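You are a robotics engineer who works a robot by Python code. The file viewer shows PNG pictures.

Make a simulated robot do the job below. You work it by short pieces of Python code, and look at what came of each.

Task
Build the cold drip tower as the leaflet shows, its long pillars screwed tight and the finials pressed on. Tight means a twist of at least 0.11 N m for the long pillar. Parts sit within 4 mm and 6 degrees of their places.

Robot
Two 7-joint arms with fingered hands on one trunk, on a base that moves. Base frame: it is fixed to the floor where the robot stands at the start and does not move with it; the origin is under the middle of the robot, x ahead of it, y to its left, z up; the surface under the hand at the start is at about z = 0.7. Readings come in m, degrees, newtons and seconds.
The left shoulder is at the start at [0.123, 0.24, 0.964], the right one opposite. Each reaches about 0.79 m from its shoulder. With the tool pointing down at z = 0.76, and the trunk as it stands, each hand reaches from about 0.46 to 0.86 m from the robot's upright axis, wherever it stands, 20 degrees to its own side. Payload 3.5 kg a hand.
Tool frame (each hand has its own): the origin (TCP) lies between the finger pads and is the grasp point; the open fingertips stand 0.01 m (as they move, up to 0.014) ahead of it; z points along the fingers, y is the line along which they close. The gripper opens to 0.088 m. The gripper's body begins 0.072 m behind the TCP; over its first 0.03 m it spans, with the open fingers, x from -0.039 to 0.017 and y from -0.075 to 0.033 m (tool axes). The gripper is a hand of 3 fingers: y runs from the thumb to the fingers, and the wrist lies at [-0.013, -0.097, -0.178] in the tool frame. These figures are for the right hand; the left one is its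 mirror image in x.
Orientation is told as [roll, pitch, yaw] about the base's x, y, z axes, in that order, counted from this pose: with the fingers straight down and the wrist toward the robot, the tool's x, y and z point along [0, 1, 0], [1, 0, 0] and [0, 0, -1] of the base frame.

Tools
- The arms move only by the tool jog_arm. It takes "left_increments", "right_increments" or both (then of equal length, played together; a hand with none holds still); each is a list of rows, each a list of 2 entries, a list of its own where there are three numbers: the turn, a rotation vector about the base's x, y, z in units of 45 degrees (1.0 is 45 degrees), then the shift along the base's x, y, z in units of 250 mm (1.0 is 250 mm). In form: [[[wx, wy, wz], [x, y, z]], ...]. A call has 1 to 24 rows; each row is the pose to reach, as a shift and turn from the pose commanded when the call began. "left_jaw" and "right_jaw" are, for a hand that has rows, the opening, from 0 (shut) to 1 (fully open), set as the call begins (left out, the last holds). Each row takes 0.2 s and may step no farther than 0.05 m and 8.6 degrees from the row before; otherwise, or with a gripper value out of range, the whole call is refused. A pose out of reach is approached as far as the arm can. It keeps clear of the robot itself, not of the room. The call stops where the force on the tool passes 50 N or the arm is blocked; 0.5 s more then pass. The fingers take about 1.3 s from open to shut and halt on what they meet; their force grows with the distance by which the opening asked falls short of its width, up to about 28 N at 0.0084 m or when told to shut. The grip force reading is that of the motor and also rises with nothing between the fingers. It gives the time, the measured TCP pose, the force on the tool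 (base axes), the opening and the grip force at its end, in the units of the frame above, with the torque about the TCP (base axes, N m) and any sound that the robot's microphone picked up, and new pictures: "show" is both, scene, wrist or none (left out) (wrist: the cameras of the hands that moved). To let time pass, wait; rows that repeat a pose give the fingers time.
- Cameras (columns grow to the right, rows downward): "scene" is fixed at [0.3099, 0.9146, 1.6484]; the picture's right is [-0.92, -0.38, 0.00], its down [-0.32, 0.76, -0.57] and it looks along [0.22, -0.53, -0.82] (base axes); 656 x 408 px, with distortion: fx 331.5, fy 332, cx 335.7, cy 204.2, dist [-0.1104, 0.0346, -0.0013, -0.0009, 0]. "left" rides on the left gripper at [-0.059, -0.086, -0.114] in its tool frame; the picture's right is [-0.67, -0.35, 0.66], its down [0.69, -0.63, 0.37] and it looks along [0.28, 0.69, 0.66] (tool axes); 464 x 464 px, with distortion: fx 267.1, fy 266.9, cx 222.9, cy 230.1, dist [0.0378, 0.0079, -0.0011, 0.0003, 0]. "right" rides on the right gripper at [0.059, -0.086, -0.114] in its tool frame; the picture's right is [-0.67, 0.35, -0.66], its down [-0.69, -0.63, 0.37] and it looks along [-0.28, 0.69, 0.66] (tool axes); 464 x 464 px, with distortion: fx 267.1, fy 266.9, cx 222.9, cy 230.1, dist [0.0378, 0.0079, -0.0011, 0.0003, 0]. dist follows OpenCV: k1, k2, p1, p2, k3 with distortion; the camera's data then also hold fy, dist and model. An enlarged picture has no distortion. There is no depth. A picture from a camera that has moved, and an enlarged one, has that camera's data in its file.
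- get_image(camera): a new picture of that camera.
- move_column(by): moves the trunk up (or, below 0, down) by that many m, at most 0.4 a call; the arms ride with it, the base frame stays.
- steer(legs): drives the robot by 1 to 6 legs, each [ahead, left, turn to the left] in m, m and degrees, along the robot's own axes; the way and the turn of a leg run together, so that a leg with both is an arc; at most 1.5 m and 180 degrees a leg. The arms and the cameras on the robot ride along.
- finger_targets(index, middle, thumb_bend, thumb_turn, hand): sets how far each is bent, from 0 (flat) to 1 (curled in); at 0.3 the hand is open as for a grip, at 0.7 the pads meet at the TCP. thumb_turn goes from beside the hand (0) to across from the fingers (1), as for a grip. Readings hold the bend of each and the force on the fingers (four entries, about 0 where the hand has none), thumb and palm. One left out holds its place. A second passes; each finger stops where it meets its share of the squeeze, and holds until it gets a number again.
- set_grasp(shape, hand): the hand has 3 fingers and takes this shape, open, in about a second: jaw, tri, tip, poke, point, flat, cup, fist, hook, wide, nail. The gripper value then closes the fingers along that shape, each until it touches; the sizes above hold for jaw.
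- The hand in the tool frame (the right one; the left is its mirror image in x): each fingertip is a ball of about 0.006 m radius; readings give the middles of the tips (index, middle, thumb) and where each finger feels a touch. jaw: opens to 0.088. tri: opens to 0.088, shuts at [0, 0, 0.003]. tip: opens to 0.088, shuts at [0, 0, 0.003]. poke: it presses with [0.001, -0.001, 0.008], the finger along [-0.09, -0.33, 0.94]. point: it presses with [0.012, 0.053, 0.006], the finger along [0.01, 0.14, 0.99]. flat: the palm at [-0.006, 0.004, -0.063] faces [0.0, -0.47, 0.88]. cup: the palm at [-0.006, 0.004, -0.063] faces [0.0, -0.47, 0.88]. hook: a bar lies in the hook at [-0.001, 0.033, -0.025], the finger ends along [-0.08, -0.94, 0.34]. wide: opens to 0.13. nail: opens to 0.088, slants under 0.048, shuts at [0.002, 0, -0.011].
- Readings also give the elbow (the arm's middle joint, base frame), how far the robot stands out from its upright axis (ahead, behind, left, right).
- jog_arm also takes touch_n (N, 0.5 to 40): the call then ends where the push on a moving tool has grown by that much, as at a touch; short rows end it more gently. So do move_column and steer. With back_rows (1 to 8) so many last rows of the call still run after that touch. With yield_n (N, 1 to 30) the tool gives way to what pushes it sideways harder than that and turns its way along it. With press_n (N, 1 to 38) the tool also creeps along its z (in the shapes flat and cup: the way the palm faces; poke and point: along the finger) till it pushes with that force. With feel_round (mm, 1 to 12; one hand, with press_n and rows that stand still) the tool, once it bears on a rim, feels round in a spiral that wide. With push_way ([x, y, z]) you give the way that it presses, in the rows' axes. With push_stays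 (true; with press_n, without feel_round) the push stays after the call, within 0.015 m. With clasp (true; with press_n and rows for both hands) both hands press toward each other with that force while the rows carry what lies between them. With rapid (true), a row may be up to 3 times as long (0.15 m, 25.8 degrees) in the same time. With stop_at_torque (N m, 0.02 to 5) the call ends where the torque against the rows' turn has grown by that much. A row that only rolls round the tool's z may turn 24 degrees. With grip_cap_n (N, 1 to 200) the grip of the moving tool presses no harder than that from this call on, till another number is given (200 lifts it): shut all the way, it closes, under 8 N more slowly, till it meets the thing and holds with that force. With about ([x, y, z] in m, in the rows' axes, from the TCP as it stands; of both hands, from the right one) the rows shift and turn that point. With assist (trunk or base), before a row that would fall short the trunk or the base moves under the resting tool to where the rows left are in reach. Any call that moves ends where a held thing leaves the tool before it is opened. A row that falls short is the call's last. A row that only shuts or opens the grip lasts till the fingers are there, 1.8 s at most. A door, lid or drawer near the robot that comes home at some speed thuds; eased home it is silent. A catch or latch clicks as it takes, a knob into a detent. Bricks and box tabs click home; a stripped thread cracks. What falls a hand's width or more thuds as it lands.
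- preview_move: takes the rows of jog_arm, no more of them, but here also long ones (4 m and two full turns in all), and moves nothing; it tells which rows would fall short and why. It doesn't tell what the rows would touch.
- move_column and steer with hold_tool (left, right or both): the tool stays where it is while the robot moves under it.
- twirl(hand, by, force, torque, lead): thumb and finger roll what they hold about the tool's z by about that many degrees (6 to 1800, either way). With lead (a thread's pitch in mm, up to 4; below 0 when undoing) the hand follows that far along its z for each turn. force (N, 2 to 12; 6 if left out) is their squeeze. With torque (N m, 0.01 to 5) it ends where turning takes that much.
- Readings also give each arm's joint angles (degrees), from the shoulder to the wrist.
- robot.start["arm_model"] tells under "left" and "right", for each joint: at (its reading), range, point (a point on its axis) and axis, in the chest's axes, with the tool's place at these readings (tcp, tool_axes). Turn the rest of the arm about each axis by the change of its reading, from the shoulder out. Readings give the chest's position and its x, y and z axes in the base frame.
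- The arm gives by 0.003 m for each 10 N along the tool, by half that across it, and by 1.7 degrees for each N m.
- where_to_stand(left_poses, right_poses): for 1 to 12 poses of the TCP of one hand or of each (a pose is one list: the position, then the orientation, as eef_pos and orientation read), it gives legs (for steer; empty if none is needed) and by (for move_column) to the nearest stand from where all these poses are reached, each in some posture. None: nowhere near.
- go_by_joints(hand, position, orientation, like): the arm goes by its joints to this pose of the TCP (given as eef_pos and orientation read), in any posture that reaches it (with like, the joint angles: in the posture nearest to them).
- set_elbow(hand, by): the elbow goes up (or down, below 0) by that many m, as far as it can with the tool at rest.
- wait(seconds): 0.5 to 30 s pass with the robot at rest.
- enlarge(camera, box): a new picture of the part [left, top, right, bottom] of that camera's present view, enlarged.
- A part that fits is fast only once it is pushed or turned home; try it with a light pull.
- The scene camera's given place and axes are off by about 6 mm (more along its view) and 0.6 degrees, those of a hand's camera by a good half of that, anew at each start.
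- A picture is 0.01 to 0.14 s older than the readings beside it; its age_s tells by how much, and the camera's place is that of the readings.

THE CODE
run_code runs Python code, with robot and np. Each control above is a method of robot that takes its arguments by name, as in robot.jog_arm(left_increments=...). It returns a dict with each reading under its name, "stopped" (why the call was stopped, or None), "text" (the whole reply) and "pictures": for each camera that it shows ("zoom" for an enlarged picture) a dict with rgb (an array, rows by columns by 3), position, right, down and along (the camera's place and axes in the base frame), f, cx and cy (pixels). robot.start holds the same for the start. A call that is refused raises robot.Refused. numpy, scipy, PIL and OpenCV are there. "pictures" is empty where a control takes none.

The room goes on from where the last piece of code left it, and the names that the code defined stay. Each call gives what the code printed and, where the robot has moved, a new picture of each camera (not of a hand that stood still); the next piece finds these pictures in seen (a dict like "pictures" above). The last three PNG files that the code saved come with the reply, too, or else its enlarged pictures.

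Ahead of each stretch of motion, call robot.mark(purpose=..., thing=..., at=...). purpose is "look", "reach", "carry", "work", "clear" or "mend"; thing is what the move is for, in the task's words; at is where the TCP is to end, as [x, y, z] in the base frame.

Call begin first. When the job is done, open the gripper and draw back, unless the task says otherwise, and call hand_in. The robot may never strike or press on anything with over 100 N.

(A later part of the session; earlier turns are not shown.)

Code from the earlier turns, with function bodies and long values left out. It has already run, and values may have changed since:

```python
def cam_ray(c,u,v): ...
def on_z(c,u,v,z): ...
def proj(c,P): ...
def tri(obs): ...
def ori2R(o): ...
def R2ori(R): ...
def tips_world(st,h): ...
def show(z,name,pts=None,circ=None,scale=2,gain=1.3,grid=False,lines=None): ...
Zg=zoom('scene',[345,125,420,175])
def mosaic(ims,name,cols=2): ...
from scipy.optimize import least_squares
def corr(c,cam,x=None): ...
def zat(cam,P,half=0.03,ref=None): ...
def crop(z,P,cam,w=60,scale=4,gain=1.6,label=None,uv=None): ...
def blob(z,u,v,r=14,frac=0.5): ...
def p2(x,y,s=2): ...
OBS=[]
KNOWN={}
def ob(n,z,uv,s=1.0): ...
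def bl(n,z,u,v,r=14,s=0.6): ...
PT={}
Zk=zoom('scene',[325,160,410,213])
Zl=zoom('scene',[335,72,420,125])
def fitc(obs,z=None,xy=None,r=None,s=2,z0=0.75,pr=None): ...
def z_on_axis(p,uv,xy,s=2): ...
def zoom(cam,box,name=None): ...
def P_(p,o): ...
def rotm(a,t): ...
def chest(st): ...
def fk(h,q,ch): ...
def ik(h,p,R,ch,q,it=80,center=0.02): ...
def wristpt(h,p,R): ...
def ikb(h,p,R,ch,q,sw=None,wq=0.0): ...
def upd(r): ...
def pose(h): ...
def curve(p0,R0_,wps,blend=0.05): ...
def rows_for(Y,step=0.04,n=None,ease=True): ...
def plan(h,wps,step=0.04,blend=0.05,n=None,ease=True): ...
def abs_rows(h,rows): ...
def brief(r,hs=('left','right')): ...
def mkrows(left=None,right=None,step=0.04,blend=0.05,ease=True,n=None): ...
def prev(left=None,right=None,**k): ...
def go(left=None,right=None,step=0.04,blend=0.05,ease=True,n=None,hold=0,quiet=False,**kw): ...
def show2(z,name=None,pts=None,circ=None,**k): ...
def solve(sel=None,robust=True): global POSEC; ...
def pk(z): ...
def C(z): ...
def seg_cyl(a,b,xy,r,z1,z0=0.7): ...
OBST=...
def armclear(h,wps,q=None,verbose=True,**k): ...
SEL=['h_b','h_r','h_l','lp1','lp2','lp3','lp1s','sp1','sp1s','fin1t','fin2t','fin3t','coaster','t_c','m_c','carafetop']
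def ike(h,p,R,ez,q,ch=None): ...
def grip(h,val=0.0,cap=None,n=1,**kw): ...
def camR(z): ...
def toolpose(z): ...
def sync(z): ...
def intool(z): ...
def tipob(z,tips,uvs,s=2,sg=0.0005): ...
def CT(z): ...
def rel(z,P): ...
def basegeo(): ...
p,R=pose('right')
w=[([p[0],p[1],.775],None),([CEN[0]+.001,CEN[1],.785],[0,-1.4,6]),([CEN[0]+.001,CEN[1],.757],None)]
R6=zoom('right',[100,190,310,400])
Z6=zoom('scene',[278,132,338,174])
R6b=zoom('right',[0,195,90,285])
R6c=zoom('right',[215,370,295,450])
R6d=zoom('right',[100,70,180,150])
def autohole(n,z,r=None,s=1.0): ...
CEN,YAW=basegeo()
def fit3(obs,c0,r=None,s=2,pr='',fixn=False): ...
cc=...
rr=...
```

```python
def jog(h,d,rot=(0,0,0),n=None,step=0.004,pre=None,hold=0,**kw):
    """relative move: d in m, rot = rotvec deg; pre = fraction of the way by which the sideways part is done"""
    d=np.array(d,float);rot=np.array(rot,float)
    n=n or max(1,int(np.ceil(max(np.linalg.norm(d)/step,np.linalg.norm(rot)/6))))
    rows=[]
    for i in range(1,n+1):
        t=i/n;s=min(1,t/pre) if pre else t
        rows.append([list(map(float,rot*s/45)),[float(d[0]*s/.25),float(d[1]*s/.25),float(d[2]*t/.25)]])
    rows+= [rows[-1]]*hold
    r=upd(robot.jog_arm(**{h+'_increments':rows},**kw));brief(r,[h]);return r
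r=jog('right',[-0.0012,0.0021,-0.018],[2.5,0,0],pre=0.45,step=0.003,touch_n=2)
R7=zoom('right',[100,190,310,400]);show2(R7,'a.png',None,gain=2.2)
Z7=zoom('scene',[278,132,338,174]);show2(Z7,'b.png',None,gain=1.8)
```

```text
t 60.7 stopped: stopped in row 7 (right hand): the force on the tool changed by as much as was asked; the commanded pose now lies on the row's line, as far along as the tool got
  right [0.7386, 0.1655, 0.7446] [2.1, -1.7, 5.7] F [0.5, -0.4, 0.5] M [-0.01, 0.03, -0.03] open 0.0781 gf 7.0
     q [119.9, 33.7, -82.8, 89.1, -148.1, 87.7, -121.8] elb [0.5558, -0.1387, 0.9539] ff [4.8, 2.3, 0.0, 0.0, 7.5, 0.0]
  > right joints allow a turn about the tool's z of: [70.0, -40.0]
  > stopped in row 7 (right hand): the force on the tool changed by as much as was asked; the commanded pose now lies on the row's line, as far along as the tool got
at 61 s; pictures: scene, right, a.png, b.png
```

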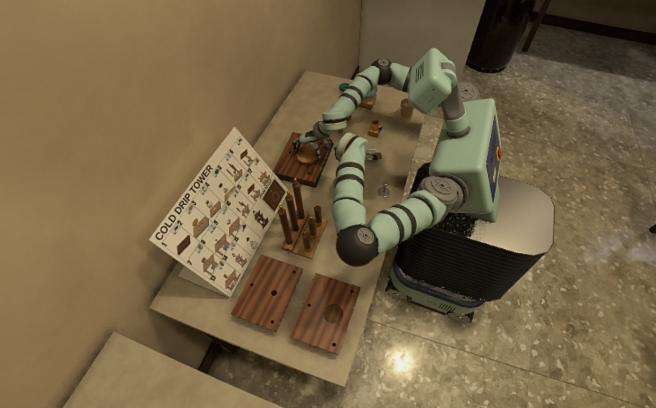

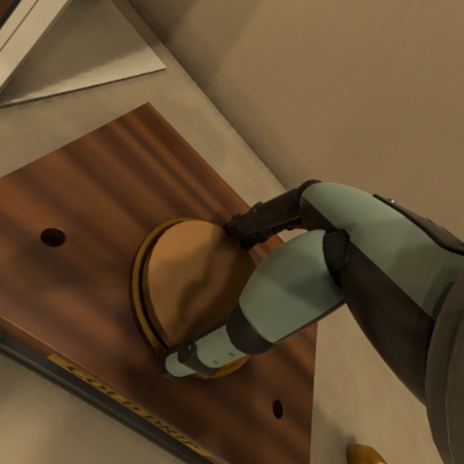

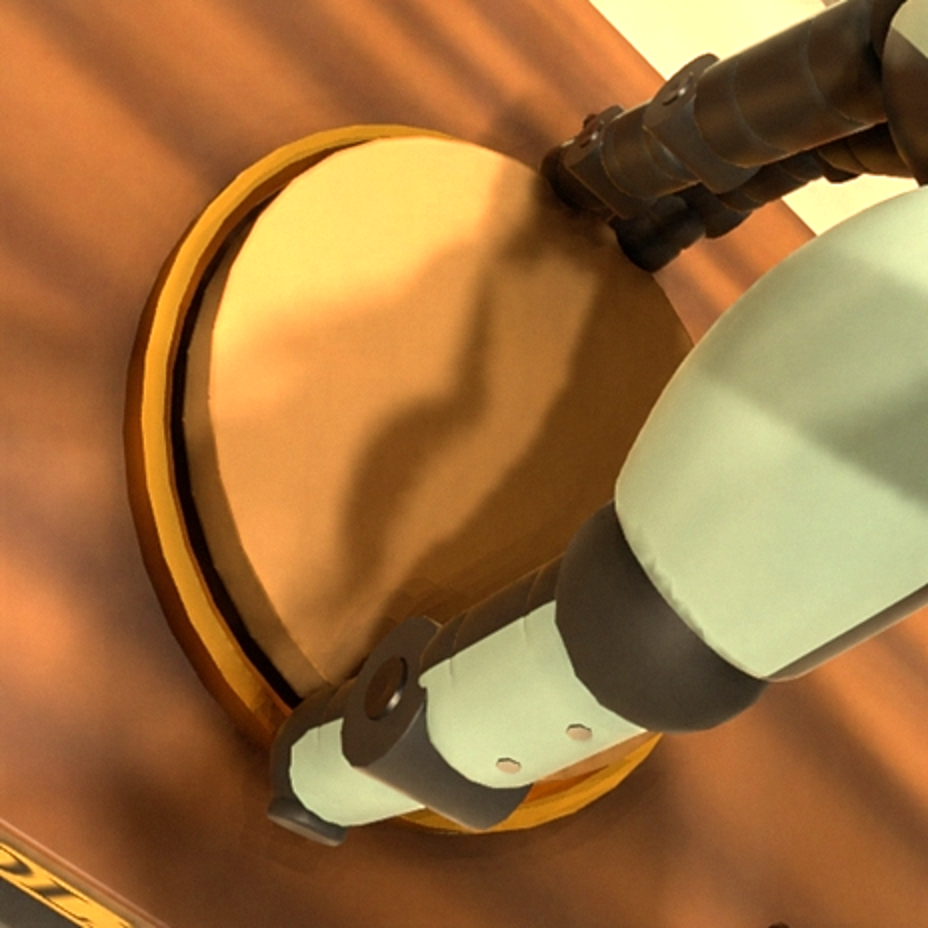

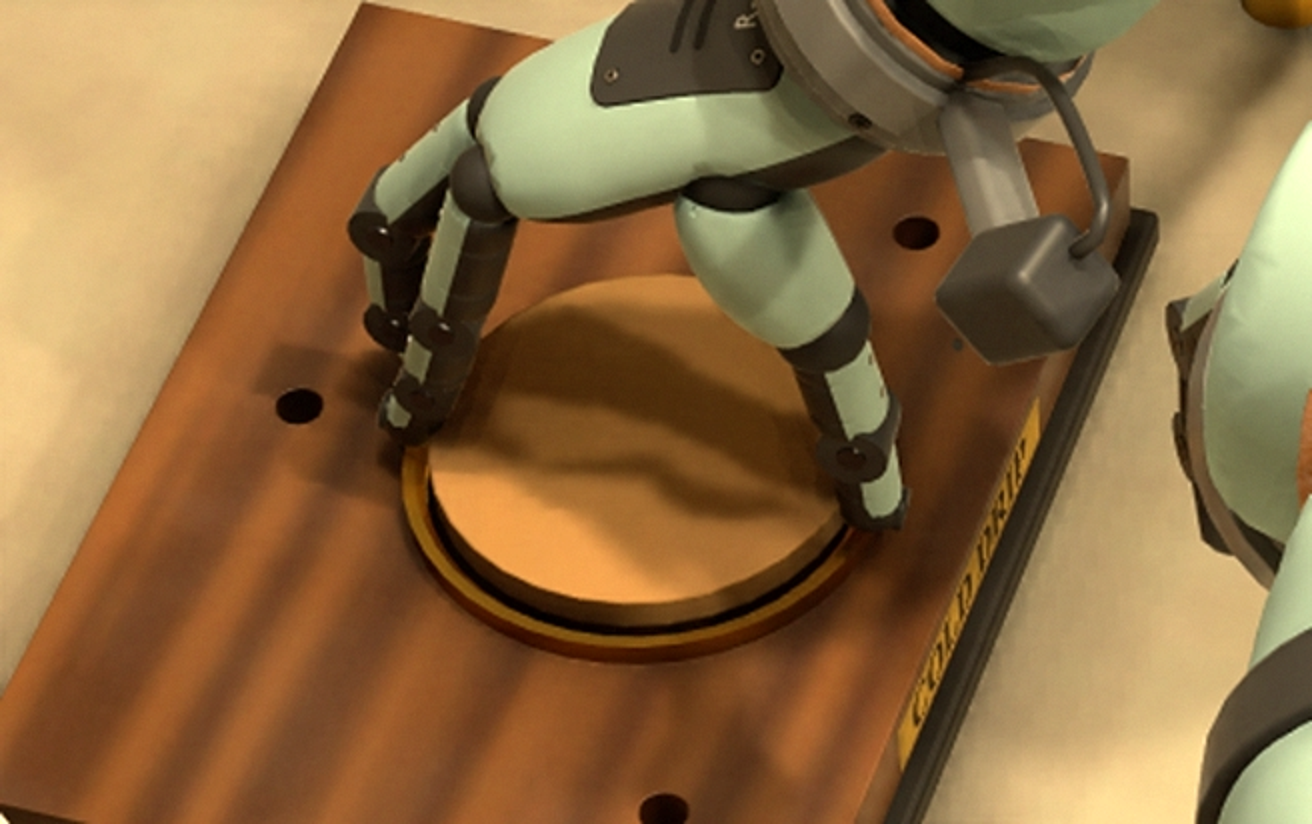

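```python
cc=fit3([(R7,[(330,156),(420,136),(500,155),(260,215),(225,285),(210,390),(222,490),(265,595),(325,680),(660,290),(690,340)]),(Z7,[(429,460),(450,522),(530,582),(630,603),(730,588),(810,540),(500,325),(580,285),(665,274)])],[.74,.163,.745],pr='coaster')
if np.hypot(*(cc[:2]-rr[:2]))<0.002:
    robot.mark(purpose='clear',thing='coaster',at=[0.74,0.163,0.8])
    r=grip('right',1.0)
    Z7=zoom('scene',[278,132,338,174]);show2(Z7,'b.png',None,gain=1.8)
```

```text
coaster [0.7406 0.1631 0.7423] tilt [-1.2  2.1] r 0.0411 rms 0.43
t 62.2 stopped: None
  right [0.7386, 0.1656, 0.7446] [2.1, -1.7, 5.7] F [-0.5, 0.3, 0.2] M [-0.03, 0.03, 0.05] open 0.0825 gf 0.1
     q [119.9, 33.7, -82.8, 89.1, -148.1, 87.7, -121.8] elb [0.5558, -0.1387, 0.9539] ff [0.0, 0.0, 0.0, 0.1, 0.0, 0.0]
  > right joints allow a turn about the tool's z of: [70.0, -40.0]
   tips [[0.0057, 0.048, 0.0029], [-0.0101, 0.0489, 0.0047], [-0.0004, -0.0496, 0.0005]]
at 62 s; pictures: scene, right, b.png
```

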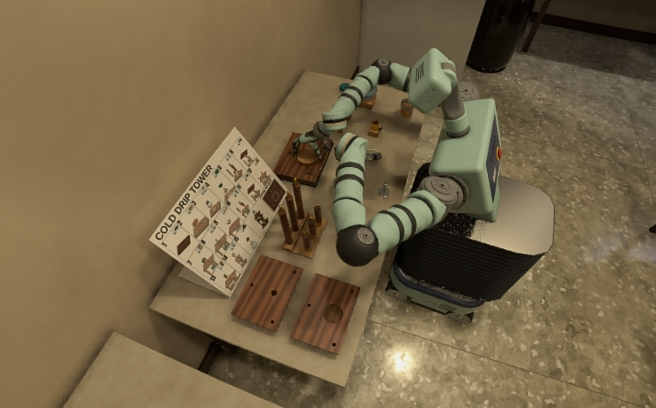

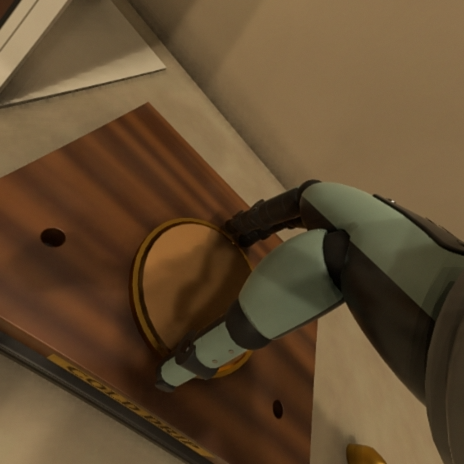

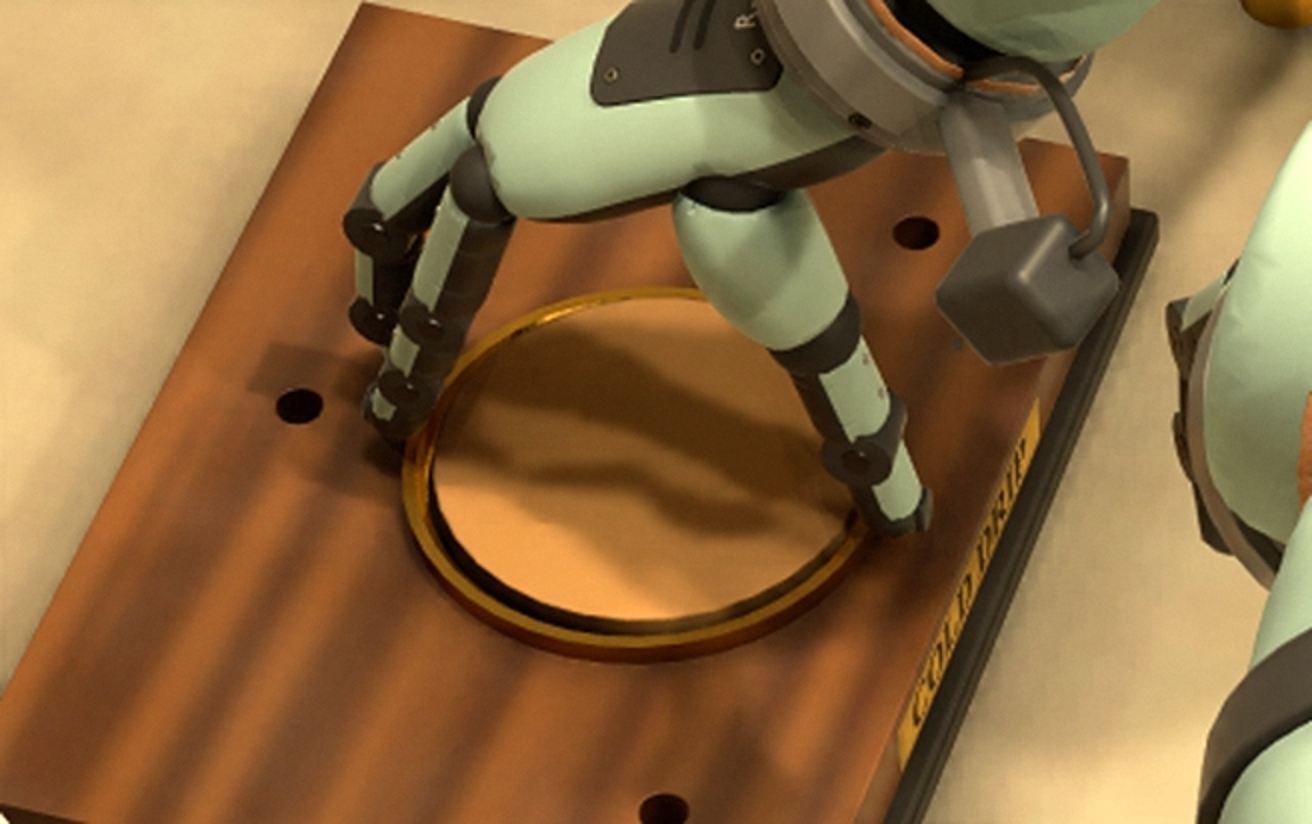

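```python
L8=zoom('left',[225,235,395,405]);L8b=zoom('left',[190,0,270,80]);L8c=zoom('left',[330,75,420,165]);L8d=zoom('left',[290,0,370,80])
show2(L8,'a.png',None,gain=1.8);mosaic([show2(L8b,None,gain=1.8),show2(L8c,None,gain=1.8)],'b.png');show2(L8d,'c.png',gain=1.8)
```

```text
at 62 s; pictures: a.png, b.png, c.png
```

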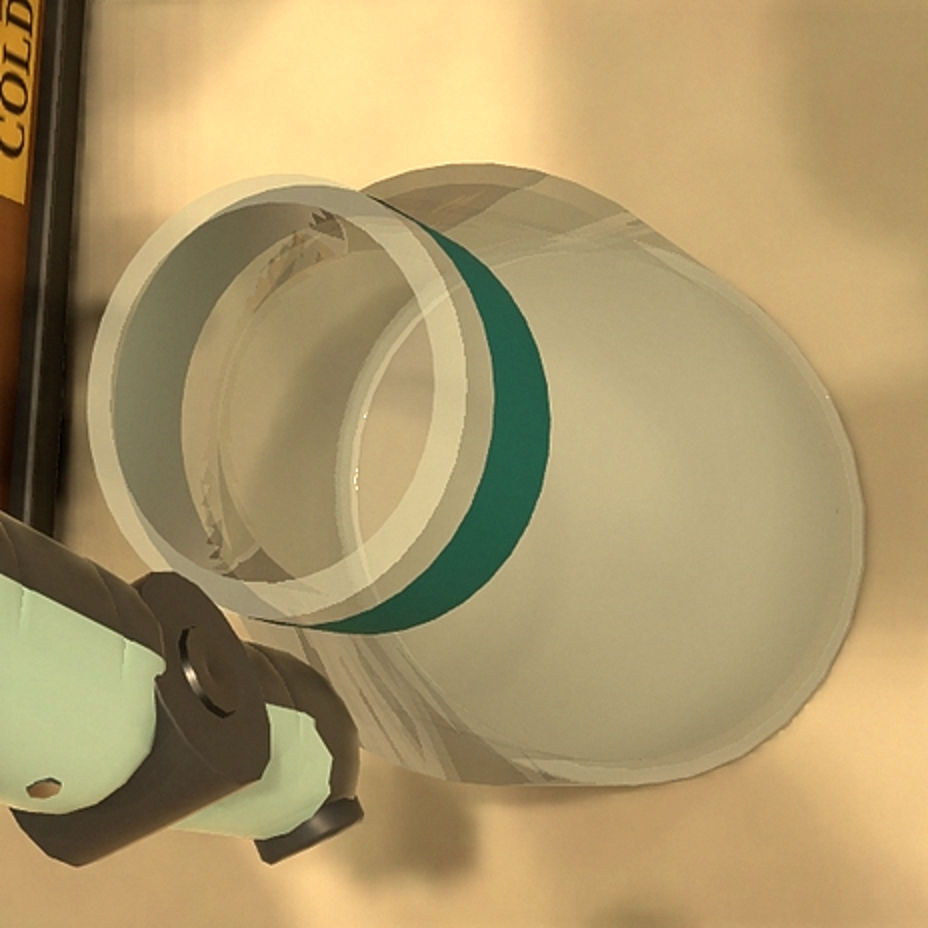

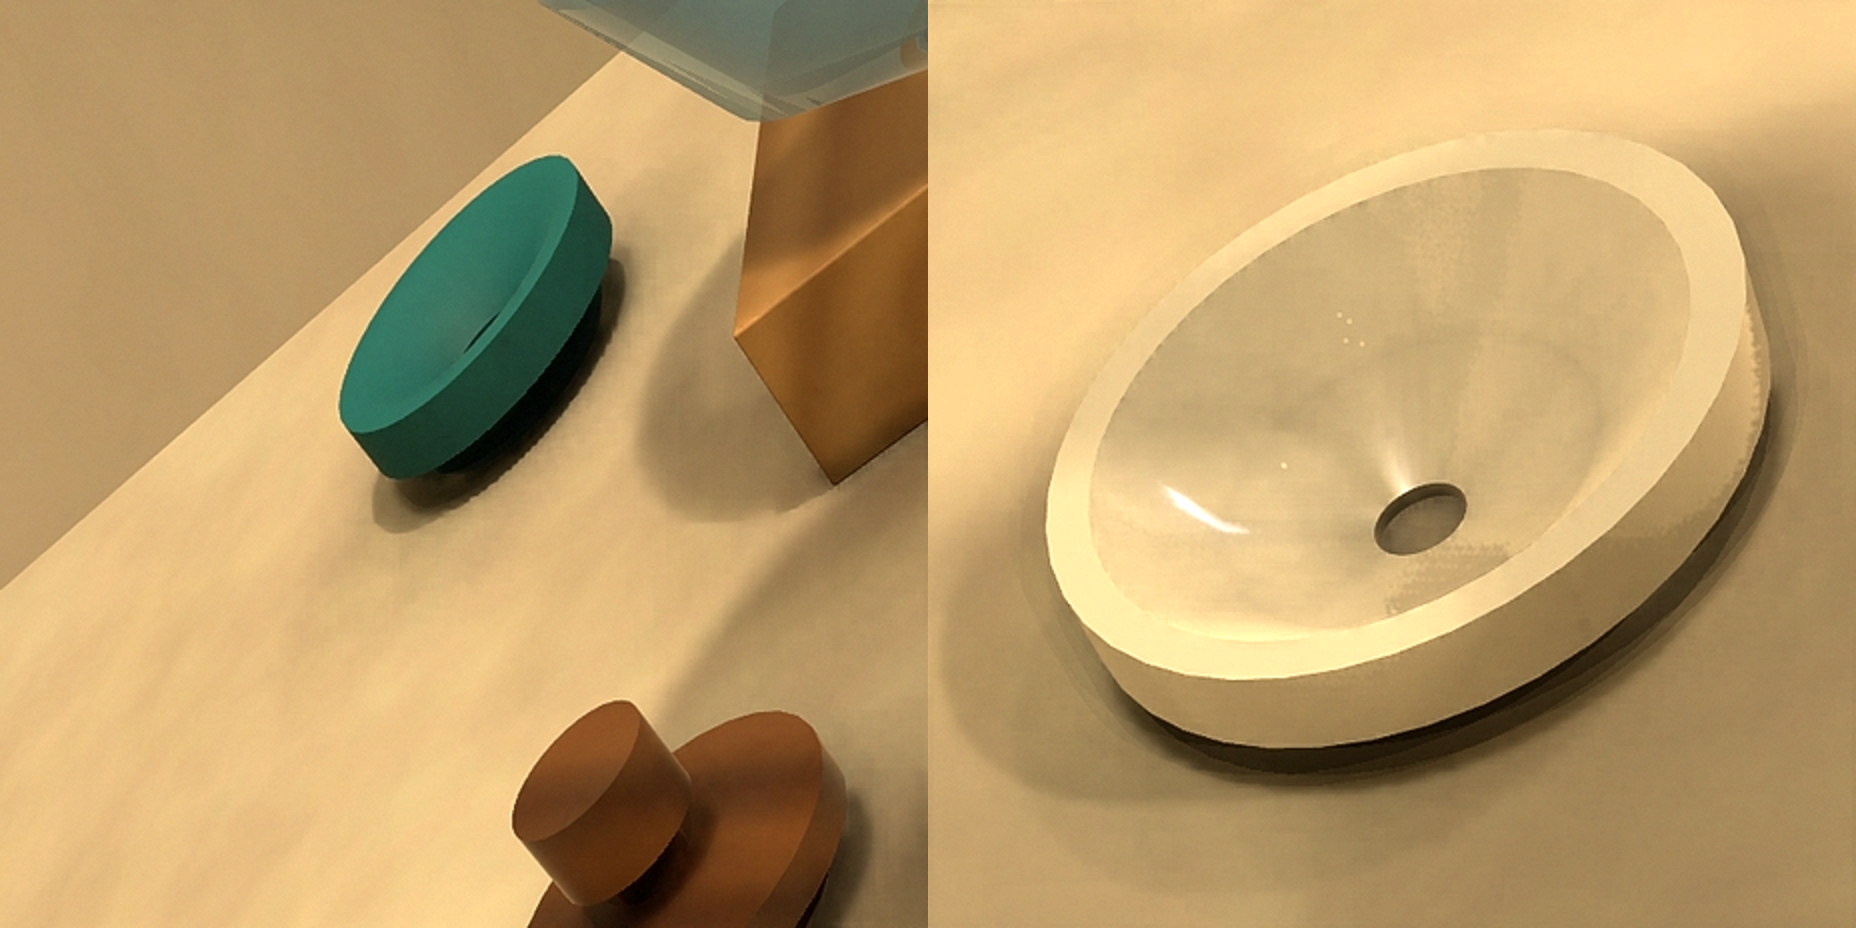

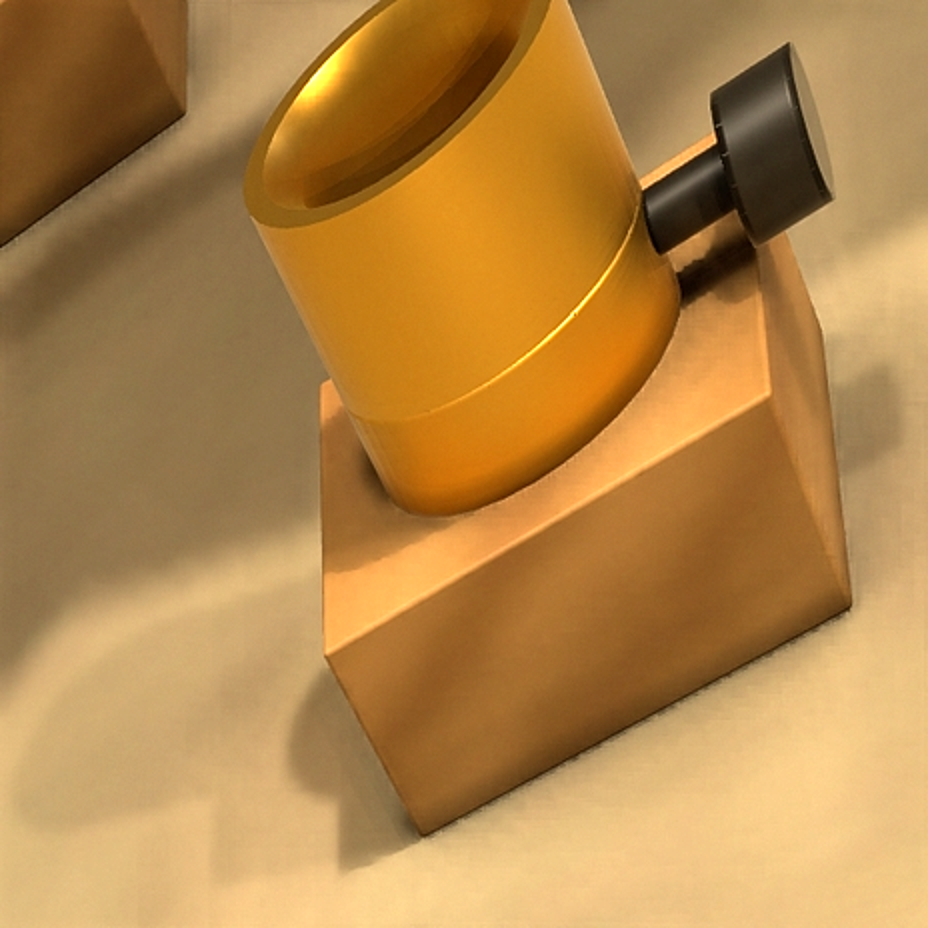

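```python
ZT=0.700
ob('lidtop',L8b,p2(576,771),2);solve(['lidtop'])
ct=fitc([(L8,[(88,400),(130,262),(200,198),(285,174),(400,217),(455,310),(467,400),(430,520),(290,614),(115,510)]),(Zk,[(181,235),(405,235),(293,149),(293,321)])],z0=.79,pr='carafe top')
fitc([(L8,[(112,410),(270,202),(436,395),(270,582),(380,240),(380,530)])],z=ct[2],pr='inner')
cb=fitc([(L8,[(865,520),(835,410),(820,680),(700,776),(620,786),(336,480)])],z=ZT,pr='carafe bottom')
fitc([(L8,[(495,400)])],xy=ct,r=ct[3],z0=.786,pr='band top');fitc([(L8,[(550,420)])],xy=ct,r=ct[3],z0=.775,pr='band bot')
fu=fitc([(Zl,[(78,237),(252,237),(165,183),(165,291)]),(L8b,[(339,405),(555,155),(430,250),(500,330),(365,433),(578,185)])],z0=.72,pr='funnel top')
fitc([(L8b,[(530,388),(611,235),(400,479)])],xy=fu,r=fu[3],z0=.71,pr='funnel flange bot')
fitc([(L8b,[(545,405),(602,310),(455,472)])],xy=fu,z=ZT,pr='funnel foot')
di=fitc([(Zg,[(607,490),(485,398),(485,580),(385,540)]),(L8c,[(1046-928,530),(1560-928,129),(1745-928,270),(1260-928,680),(1250-928,240),(1560-928,570)])],z0=.72,pr='dish top')
fitc([(L8c,[(1290-928,748),(1770-928,375),(1590-928,645)])],xy=di,r=di[3],z0=.71,pr='dish flange bot')
print('carafe in tool',rel(L8,ct))
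OBST['globe']=((.654,-.259),.028,.832);OBST['globeb']=((.654,-.259),.049,.79)
wr=[([.745,.16,.82],None),([.79,-.10,.86],[0,0,-35]),([fu[0],fu[1],.78],[0,0,-78]),([fu[0],fu[1],.745],None)]
prev(right=wr+[([fu[0],fu[1],.717],None)]);armclear('right',wr+[([fu[0],fu[1],.717],None)])
wl=[([ct[0]-.001,ct[1]-.001,.783],[0,0,-50])]
armclear('left',wl);armclear('left',wl+[([.56,.243,.85],None),([.74,.163,.85],[0,0,-30]),([.74,.163,.819],None)])
```

```text
scene [ 1.67 -5.64 -6.2 ] [-0.117 -0.194  0.422] sd [2.2 1.7 2.3]
left [-0.66 -2.38  9.6 ] [0.051 0.406 0.026] sd [0.5 0.4 0.8]
right [-0.59 -0.41 -1.15] [0.528 0.136 0.178] sd [0.6 0.5 0.8]
chi2 78.5 obs 156
  pose right [ 0.5493 -0.0025  1.1062] [ 0.2 -0.   0. ] [0.01 0.05 0.01]
  pose right [0.791  0.1323 0.8642] [-0.1 -0.3  0. ] [ 0.03 -0.01  0.01]
  pose right [0.647  0.2127 0.8695] [-0.6 -0.1 -0.2] [ 0.03 -0.06  0.05]
  pose left [0.4603 0.2699 0.9493] [0.3 0.  0. ] [-0.01  0.07  0.04]
lidtop [ 0.7003 -0.1266  0.7326] [1.  0.9 1.2]
carafe top [0.5606 0.244  0.7937 0.0246] rms mm 0.22
inner [0.5606 0.244  0.7937 0.0212] rms mm 0.06
carafe bottom [0.5617 0.2443 0.7    0.0408] rms mm 0.15
band top [0.5606 0.244  0.787  0.0246] rms mm 0.00
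band bot [0.5606 0.244  0.7722 0.0246] rms mm 0.00
funnel top [ 0.7724 -0.311   0.7168  0.0267] rms mm 0.68
funnel flange bot [ 0.7724 -0.311   0.7071  0.0267] rms mm 0.10
funnel foot [ 0.7724 -0.311   0.7     0.0189] rms mm 0.52
dish top [0.5195 0.0478 0.7157 0.0293] rms mm 0.34
dish flange bot [0.5195 0.0478 0.7048 0.0293] rms mm 0.07
carafe in tool [ 0.001  -0.0007  0.041 ]
every row is in reach
right fingertips at the last pose, as now bent (base frame): [[0.787, -0.357, 0.713], [0.773, -0.361, 0.712], [0.761, -0.262, 0.715]]
right end q [ 111.   73.  -93.   79. -147.  107. -102.] elbow [ 0.483 -0.331  0.96 ] err 0.0 close: {('fore', 'globe'): np.float64(0.024), ('hand', 'globe'): np.float64(0.032), ('hand', 'globeb'): np.float64(0.024)}
left end q [117.  92. -81. 141.  98. -56.  47.] elbow [0.401 0.59  1.   ] err 0.0 close: {('hand', 'carafe'): np.float64(0.038)}
left end q [125.  61. -85.  99.  99. -67.  61.] elbow [0.516 0.47  1.008] err 0.0 close: {}
at 62 s; pictures: scene
```

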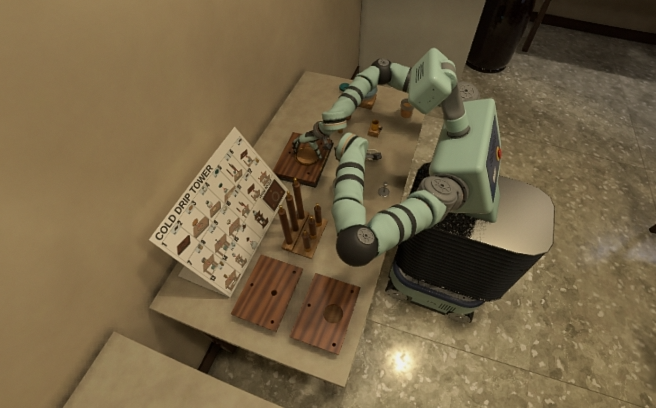

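```python
p,R=pose('left');tl_=p+R@(rel(L8,ct)-[0.0015,0,0]);print(tl_)
robot.mark(purpose='reach',thing='carafe',at=[float(tl_[0]),float(tl_[1]),0.783])
wl=[([tl_[0],tl_[1],p[2]-0.041-0.0105],[0,0,-50])]
r=go(left=wl,right=wr,step=0.04,right_jaw=0.8)
R8=zoom('right',[100,215,280,395]);show2(R8,'a.png',None,circ=[(fu[:3],fu[3])],gain=2.2)
L9=zoom('left',[170,190,350,400]);show2(L9,'b.png',None,gain=1.8)
```

```text
[0.5594 0.2422 0.794 ]
t 66.7 stopped: None
  left [0.559, 0.2418, 0.7822] [-0.1, 0.2, -49.8] F [-1.1, -0.3, -0.2] M [-0.02, 0.02, -0.02] open 0.0742 gf 0.0
     q [117.3, 92.8, -80.2, 142.2, 98.6, -57.4, 48.7] elb [0.3987, 0.5885, 0.9987] ff [0.0, 0.0, 0.0, 0.0, 0.0, 0.0]
  right [0.7715, -0.3111, 0.744] [0.0, -0.2, -77.8] F [0.5, -0.1, 0.2] M [0.01, 0.01, 0.01] open 0.0688 gf 0.0
     q [116.8, 75.1, -94.6, 82.0, -146.9, 110.7, -104.5] elb [0.4754, -0.3345, 0.9791] ff [0.1, 0.0, 0.0, 0.1, 0.0, 0.0]
  > left joints allow a turn about the tool's z of: [90.0, -10.0]
  > right joints allow a turn about the tool's z of: [60.0, -80.0]
at 67 s; pictures: scene, right, left, a.png, b.png
```

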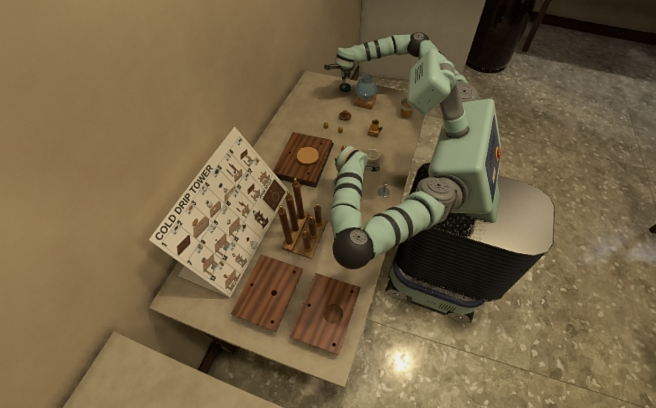

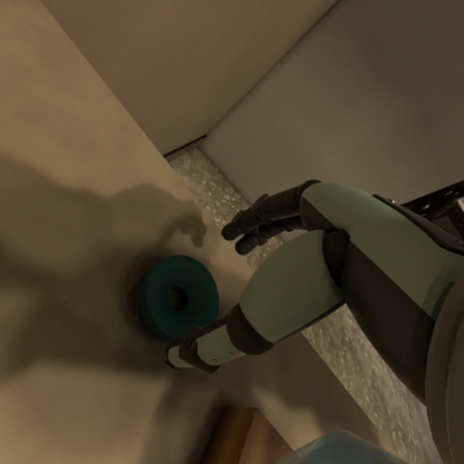

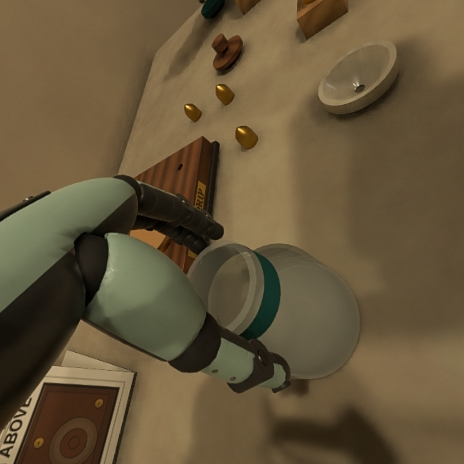

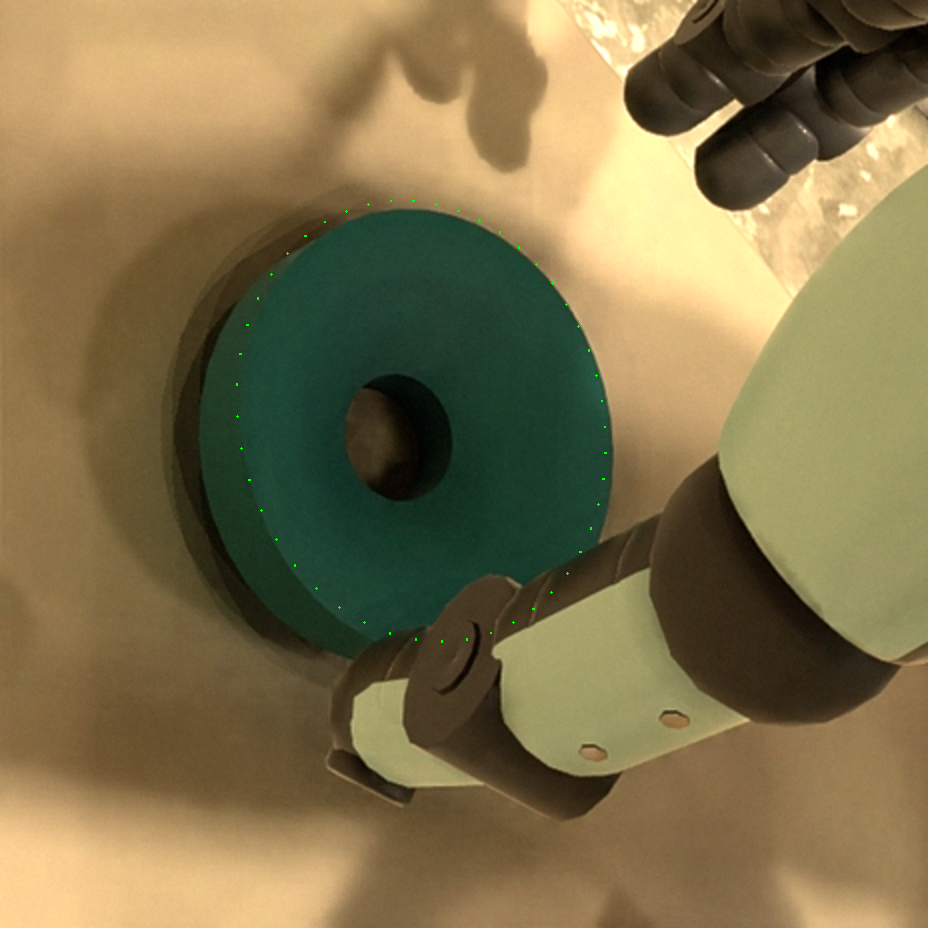

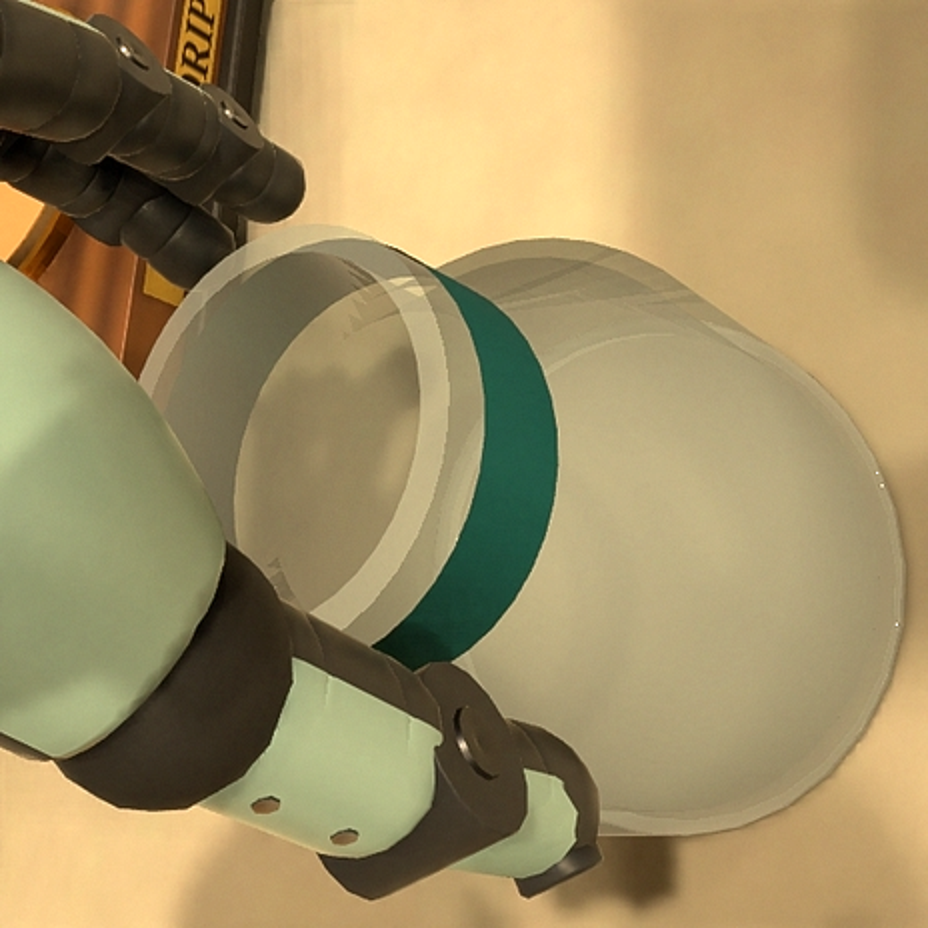

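```python
fu=fitc([(Zl,[(78,237),(252,237),(165,183),(165,291)]),(R8,[(405,209),(505,238),(585,332),(613,455),(600,535),(290,258),(245,400),(275,535),(345,615)])],z0=.72,pr='funnel top')
fr=rel(R8,fu);print(fr)
r=grip('left',0.0,14)
p,R=pose('right');tr_=p+R@(fr-[-0.0015,0,0.0]);
pl,Rl=pose('left')
wl=[([pl[0],pl[1],.85],None),([CEN[0],CEN[1],.86],[0,0,-35]),([CEN[0],CEN[1],.833],None)]
wr=[([tr_[0],tr_[1],tr_[2]-0.0015],[0,-1,-78])]
prev(left=wl,right=wr,step=0.025)
robot.mark(purpose='carry',thing='carafe',at=[float(CEN[0]),float(CEN[1]),0.818])
r=go(left=wl,right=wr,step=0.025,blend=0.035)
L10=zoom('left',[170,190,400,420]);show2(L10,'a.png',None,gain=1.8)
Z10=zoom('scene',[270,118,345,178]);show2(Z10,'b.png',None,gain=1.8)
```

```text
funnel top [ 0.7716 -0.3103  0.7177  0.0268] rms mm 0.36
[ 0.0003 -0.0018  0.0263]
t 68.6 stopped: None
  left [0.5589, 0.2418, 0.7821] [-0.1, 0.2, -49.8] F [-0.5, 1.3, 0.0] M [-0.04, 0.01, -0.02] open 0.0428 gf 13.4
     q [117.3, 92.8, -80.2, 142.2, 98.5, -57.3, 48.7] elb [0.3987, 0.5885, 0.9987] ff [3.5, 1.8, 0.0, 0.0, 5.8, 0.1]
  > left joints allow a turn about the tool's z of: [90.0, -10.0]
   tips [[-0.0049, 0.0249, 0.0034], [0.0085, 0.0252, 0.0025], [0.0002, -0.031, 0.0022]]
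every row is in reach
left fingertips at the last pose, as now bent (base frame): [[0.758, 0.145, 0.831], [0.766, 0.156, 0.831], [0.715, 0.181, 0.832]]
right fingertips at the last pose, as now bent (base frame): [[0.787, -0.348, 0.714], [0.773, -0.351, 0.714], [0.765, -0.268, 0.714]]
t 72.5 stopped: None
  left [0.7408, 0.1634, 0.8317] [0.2, -0.2, -35.0] F [0.5, 0.1, -2.5] M [0.0, -0.03, 0.03] open 0.0395 gf 13.5
     q [126.4, 62.4, -82.4, 99.4, 104.0, -67.5, 53.8] elb [0.5104, 0.4743, 1.0093] ff [9.0, 5.5, 0.0, 0.1, 13.7, 0.1]
  right [0.7738, -0.3086, 0.7167] [0.1, -0.6, -77.7] F [-0.2, -0.1, -0.1] M [-0.03, 0.03, 0.01] open 0.0688 gf 0.1
     q [113.8, 73.9, -94.3, 82.2, -147.4, 108.3, -100.9] elb [0.4791, -0.3341, 0.9636] ff [0.1, 0.1, 0.0, 0.1, 0.1, 0.0]
  > left joints allow a turn about the tool's z of: [90.0, -120.0]
  > right joints allow a turn about the tool's z of: [60.0, -80.0]
at 73 s; pictures: scene, right, left, a.png, b.png
```

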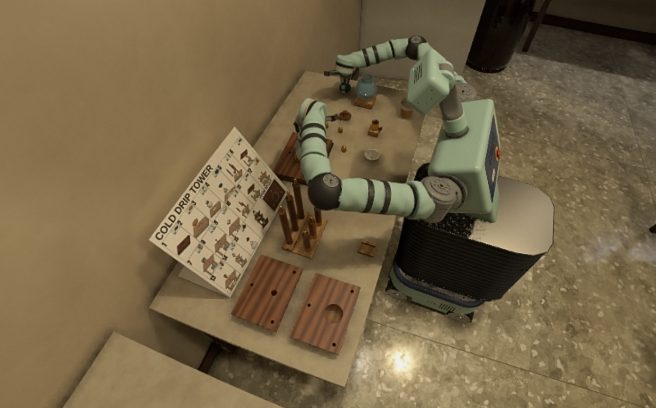

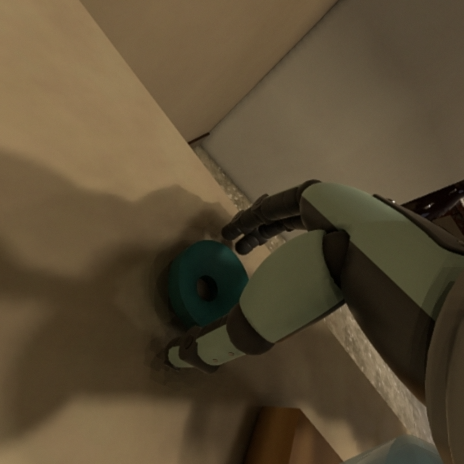

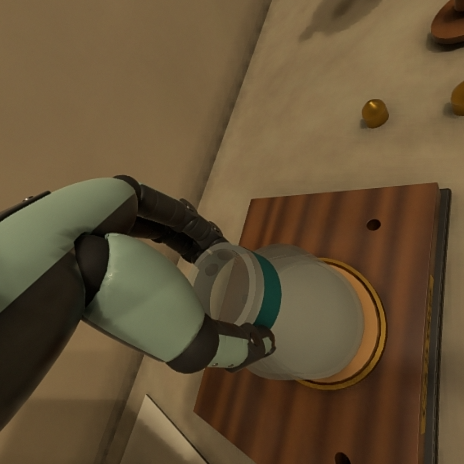

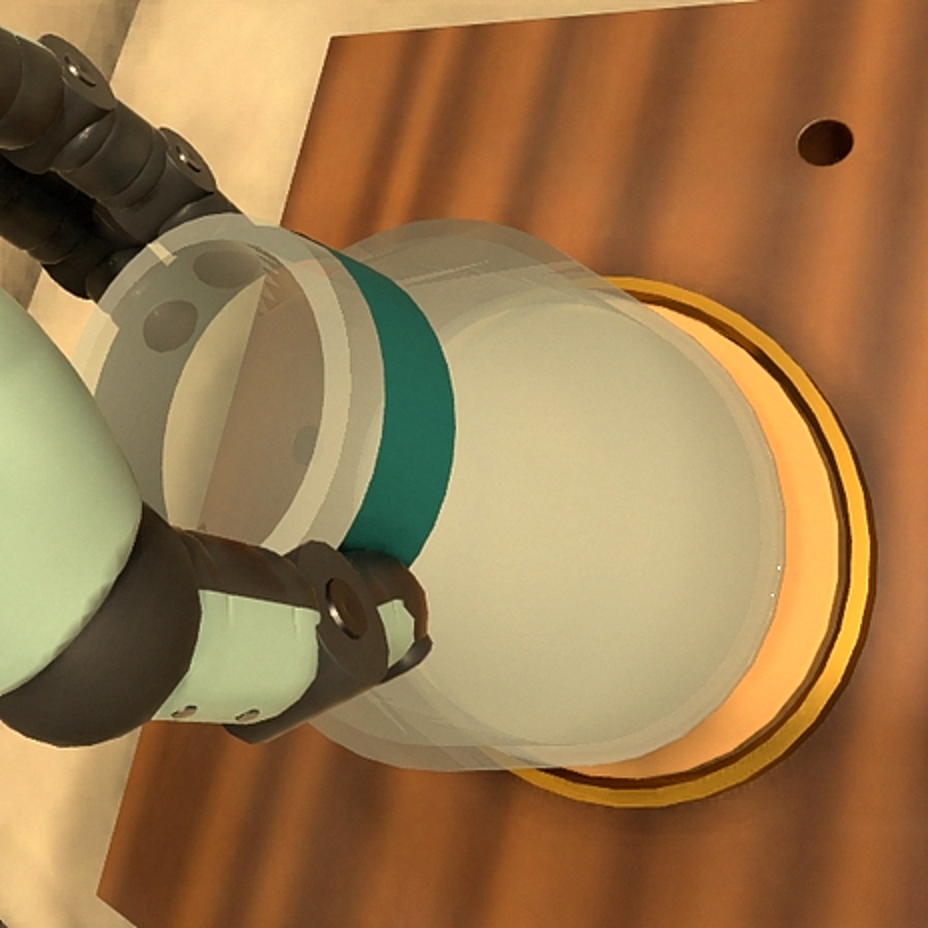

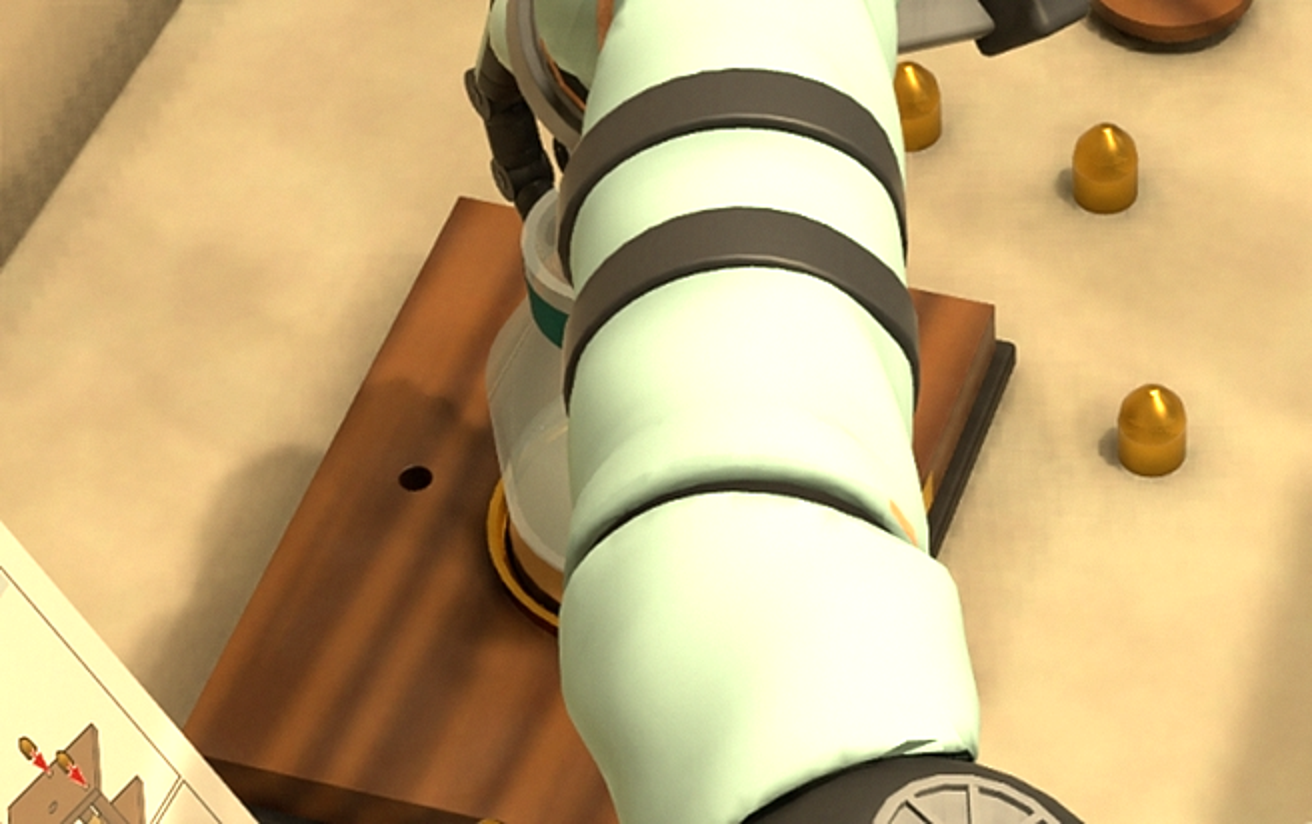

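```python
ob('h_r',L10,p2(826,143),1);ob('c_fr',L10,p2(331,37),1);ob('c_fl',L10,p2(97,895),1.2)
solve(['h_b','h_r','h_l']);CEN,YAW=basegeo();print(CEN)
cb=fitc([(L10,[(785,550),(770,460),(730,380),(680,325),(770,635),(725,705),(660,753),(590,768)])],r=0.0406,z0=.75,pr='carafe bottom')
ctt=fitc([(L10,[(352,390),(335,480),(300,530),(320,285),(240,214),(170,232),(95,305)])],r=0.0246,z0=.84,pr='carafe top')
fitc([(L10,[(872,550),(850,440),(790,355),(700,290),(850,660),(790,745),(700,797),(620,806),(540,785)])],z=0.7345,pr='ring outer')
fitc([(L10,[(838,550),(820,450),(770,375),(700,318),(820,650),(765,725),(680,770),(610,778)])],z=0.736,pr='coaster')
print(rel(L10,cb),rel(L10,ctt))
```

```text
scene [ 1.53 -5.66 -6.01] [-0.116 -0.187  0.433] sd [2.2 1.7 2.3]
left [-0.68 -2.32  9.78] [0.061 0.408 0.017] sd [0.5 0.4 0.7]
right [-0.57 -0.45 -1.3 ] [0.522 0.13  0.198] sd [0.5 0.5 0.8]
chi2 80.0 obs 159
  pose right [0.791  0.1323 0.8642] [-0.1 -0.3  0. ] [ 0.03 -0.01  0.01]
  pose right [0.647  0.2127 0.8695] [-0.6 -0.1 -0.2] [ 0.03 -0.05  0.07]
  pose left [0.4603 0.2699 0.9493] [ 0.3  0.  -0. ] [-0.    0.08  0.05]
  pose left [0.6357 0.1637 0.9455] [-0.2  0.1  0.4] [-0.01 -0.02 -0.03]
h_b [0.8119 0.1708 0.7302] [0.8 0.5 0.8]
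h_r [0.7189 0.0822 0.7302] [0.7 0.5 0.8]
h_l [0.7019 0.2374 0.7302] [0.7 0.5 0.8]
[0.7403 0.163  0.7302]
carafe bottom [0.7409 0.1646 0.7521 0.0406] rms mm 0.36
carafe top [0.7415 0.1666 0.8438 0.0246] rms mm 0.55
ring outer [0.7407 0.1624 0.7345 0.0474] rms mm 0.16
coaster [0.7401 0.1629 0.736  0.0427] rms mm 0.18
[ 0.0007 -0.0016  0.08  ] [ 0.0032 -0.0018 -0.0116]
at 73 s; pictures: none, as the robot has not moved
```

```python
r=jog('left',[-0.0007,-0.002,-0.018],pre=0.4,step=0.004,touch_n=3)
```

```text
t 74.1 stopped: stopped in row 5 (left hand): the force on the tool changed by as much as was asked; the commanded pose now lies on the row's line, as far along as the tool got
  left [0.7401, 0.1611, 0.8221] [0.3, -0.2, -35.0] F [-0.7, -1.4, -1.1] M [0.0, -0.03, 0.01] open 0.04 gf 14.1
     q [125.0, 61.8, -83.6, 99.9, 101.6, -65.5, 54.5] elb [0.5134, 0.4734, 1.0048] ff [9.1, 5.6, 0.1, 0.0, 13.7, 0.0]
  > left joints allow a turn about the tool's z of: [90.0, -120.0]
  > stopped in row 5 (left hand): the force on the tool changed by as much as was asked; the commanded pose now lies on the row's line, as far along as the tool got
at 74 s; pictures: scene, left
```

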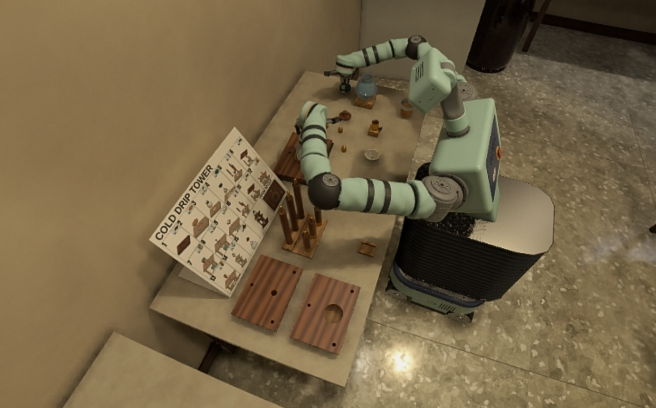

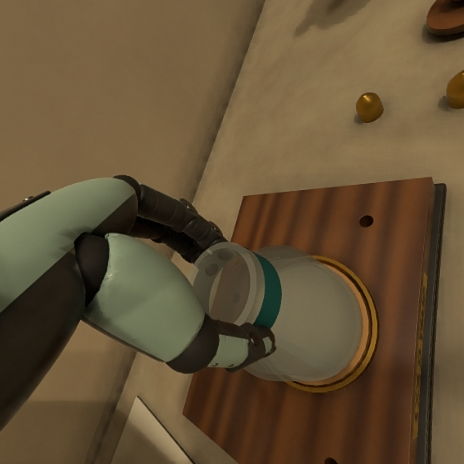

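```python
L11=zoom('left',[260,240,410,400]);show2(L11,'a.png',None,gain=1.8)
Z11=zoom('scene',[285,138,325,172]);show2(Z11,'b.png',None,gain=2.2)
print(toolpose(L11)[0],toolpose(L10)[0],toolpose(L9)[0])
```

```text
[0.7398 0.1607 0.8207] [0.7408 0.1629 0.8323] [0.5584 0.2423 0.7834]
at 74 s; pictures: a.png, b.png
```

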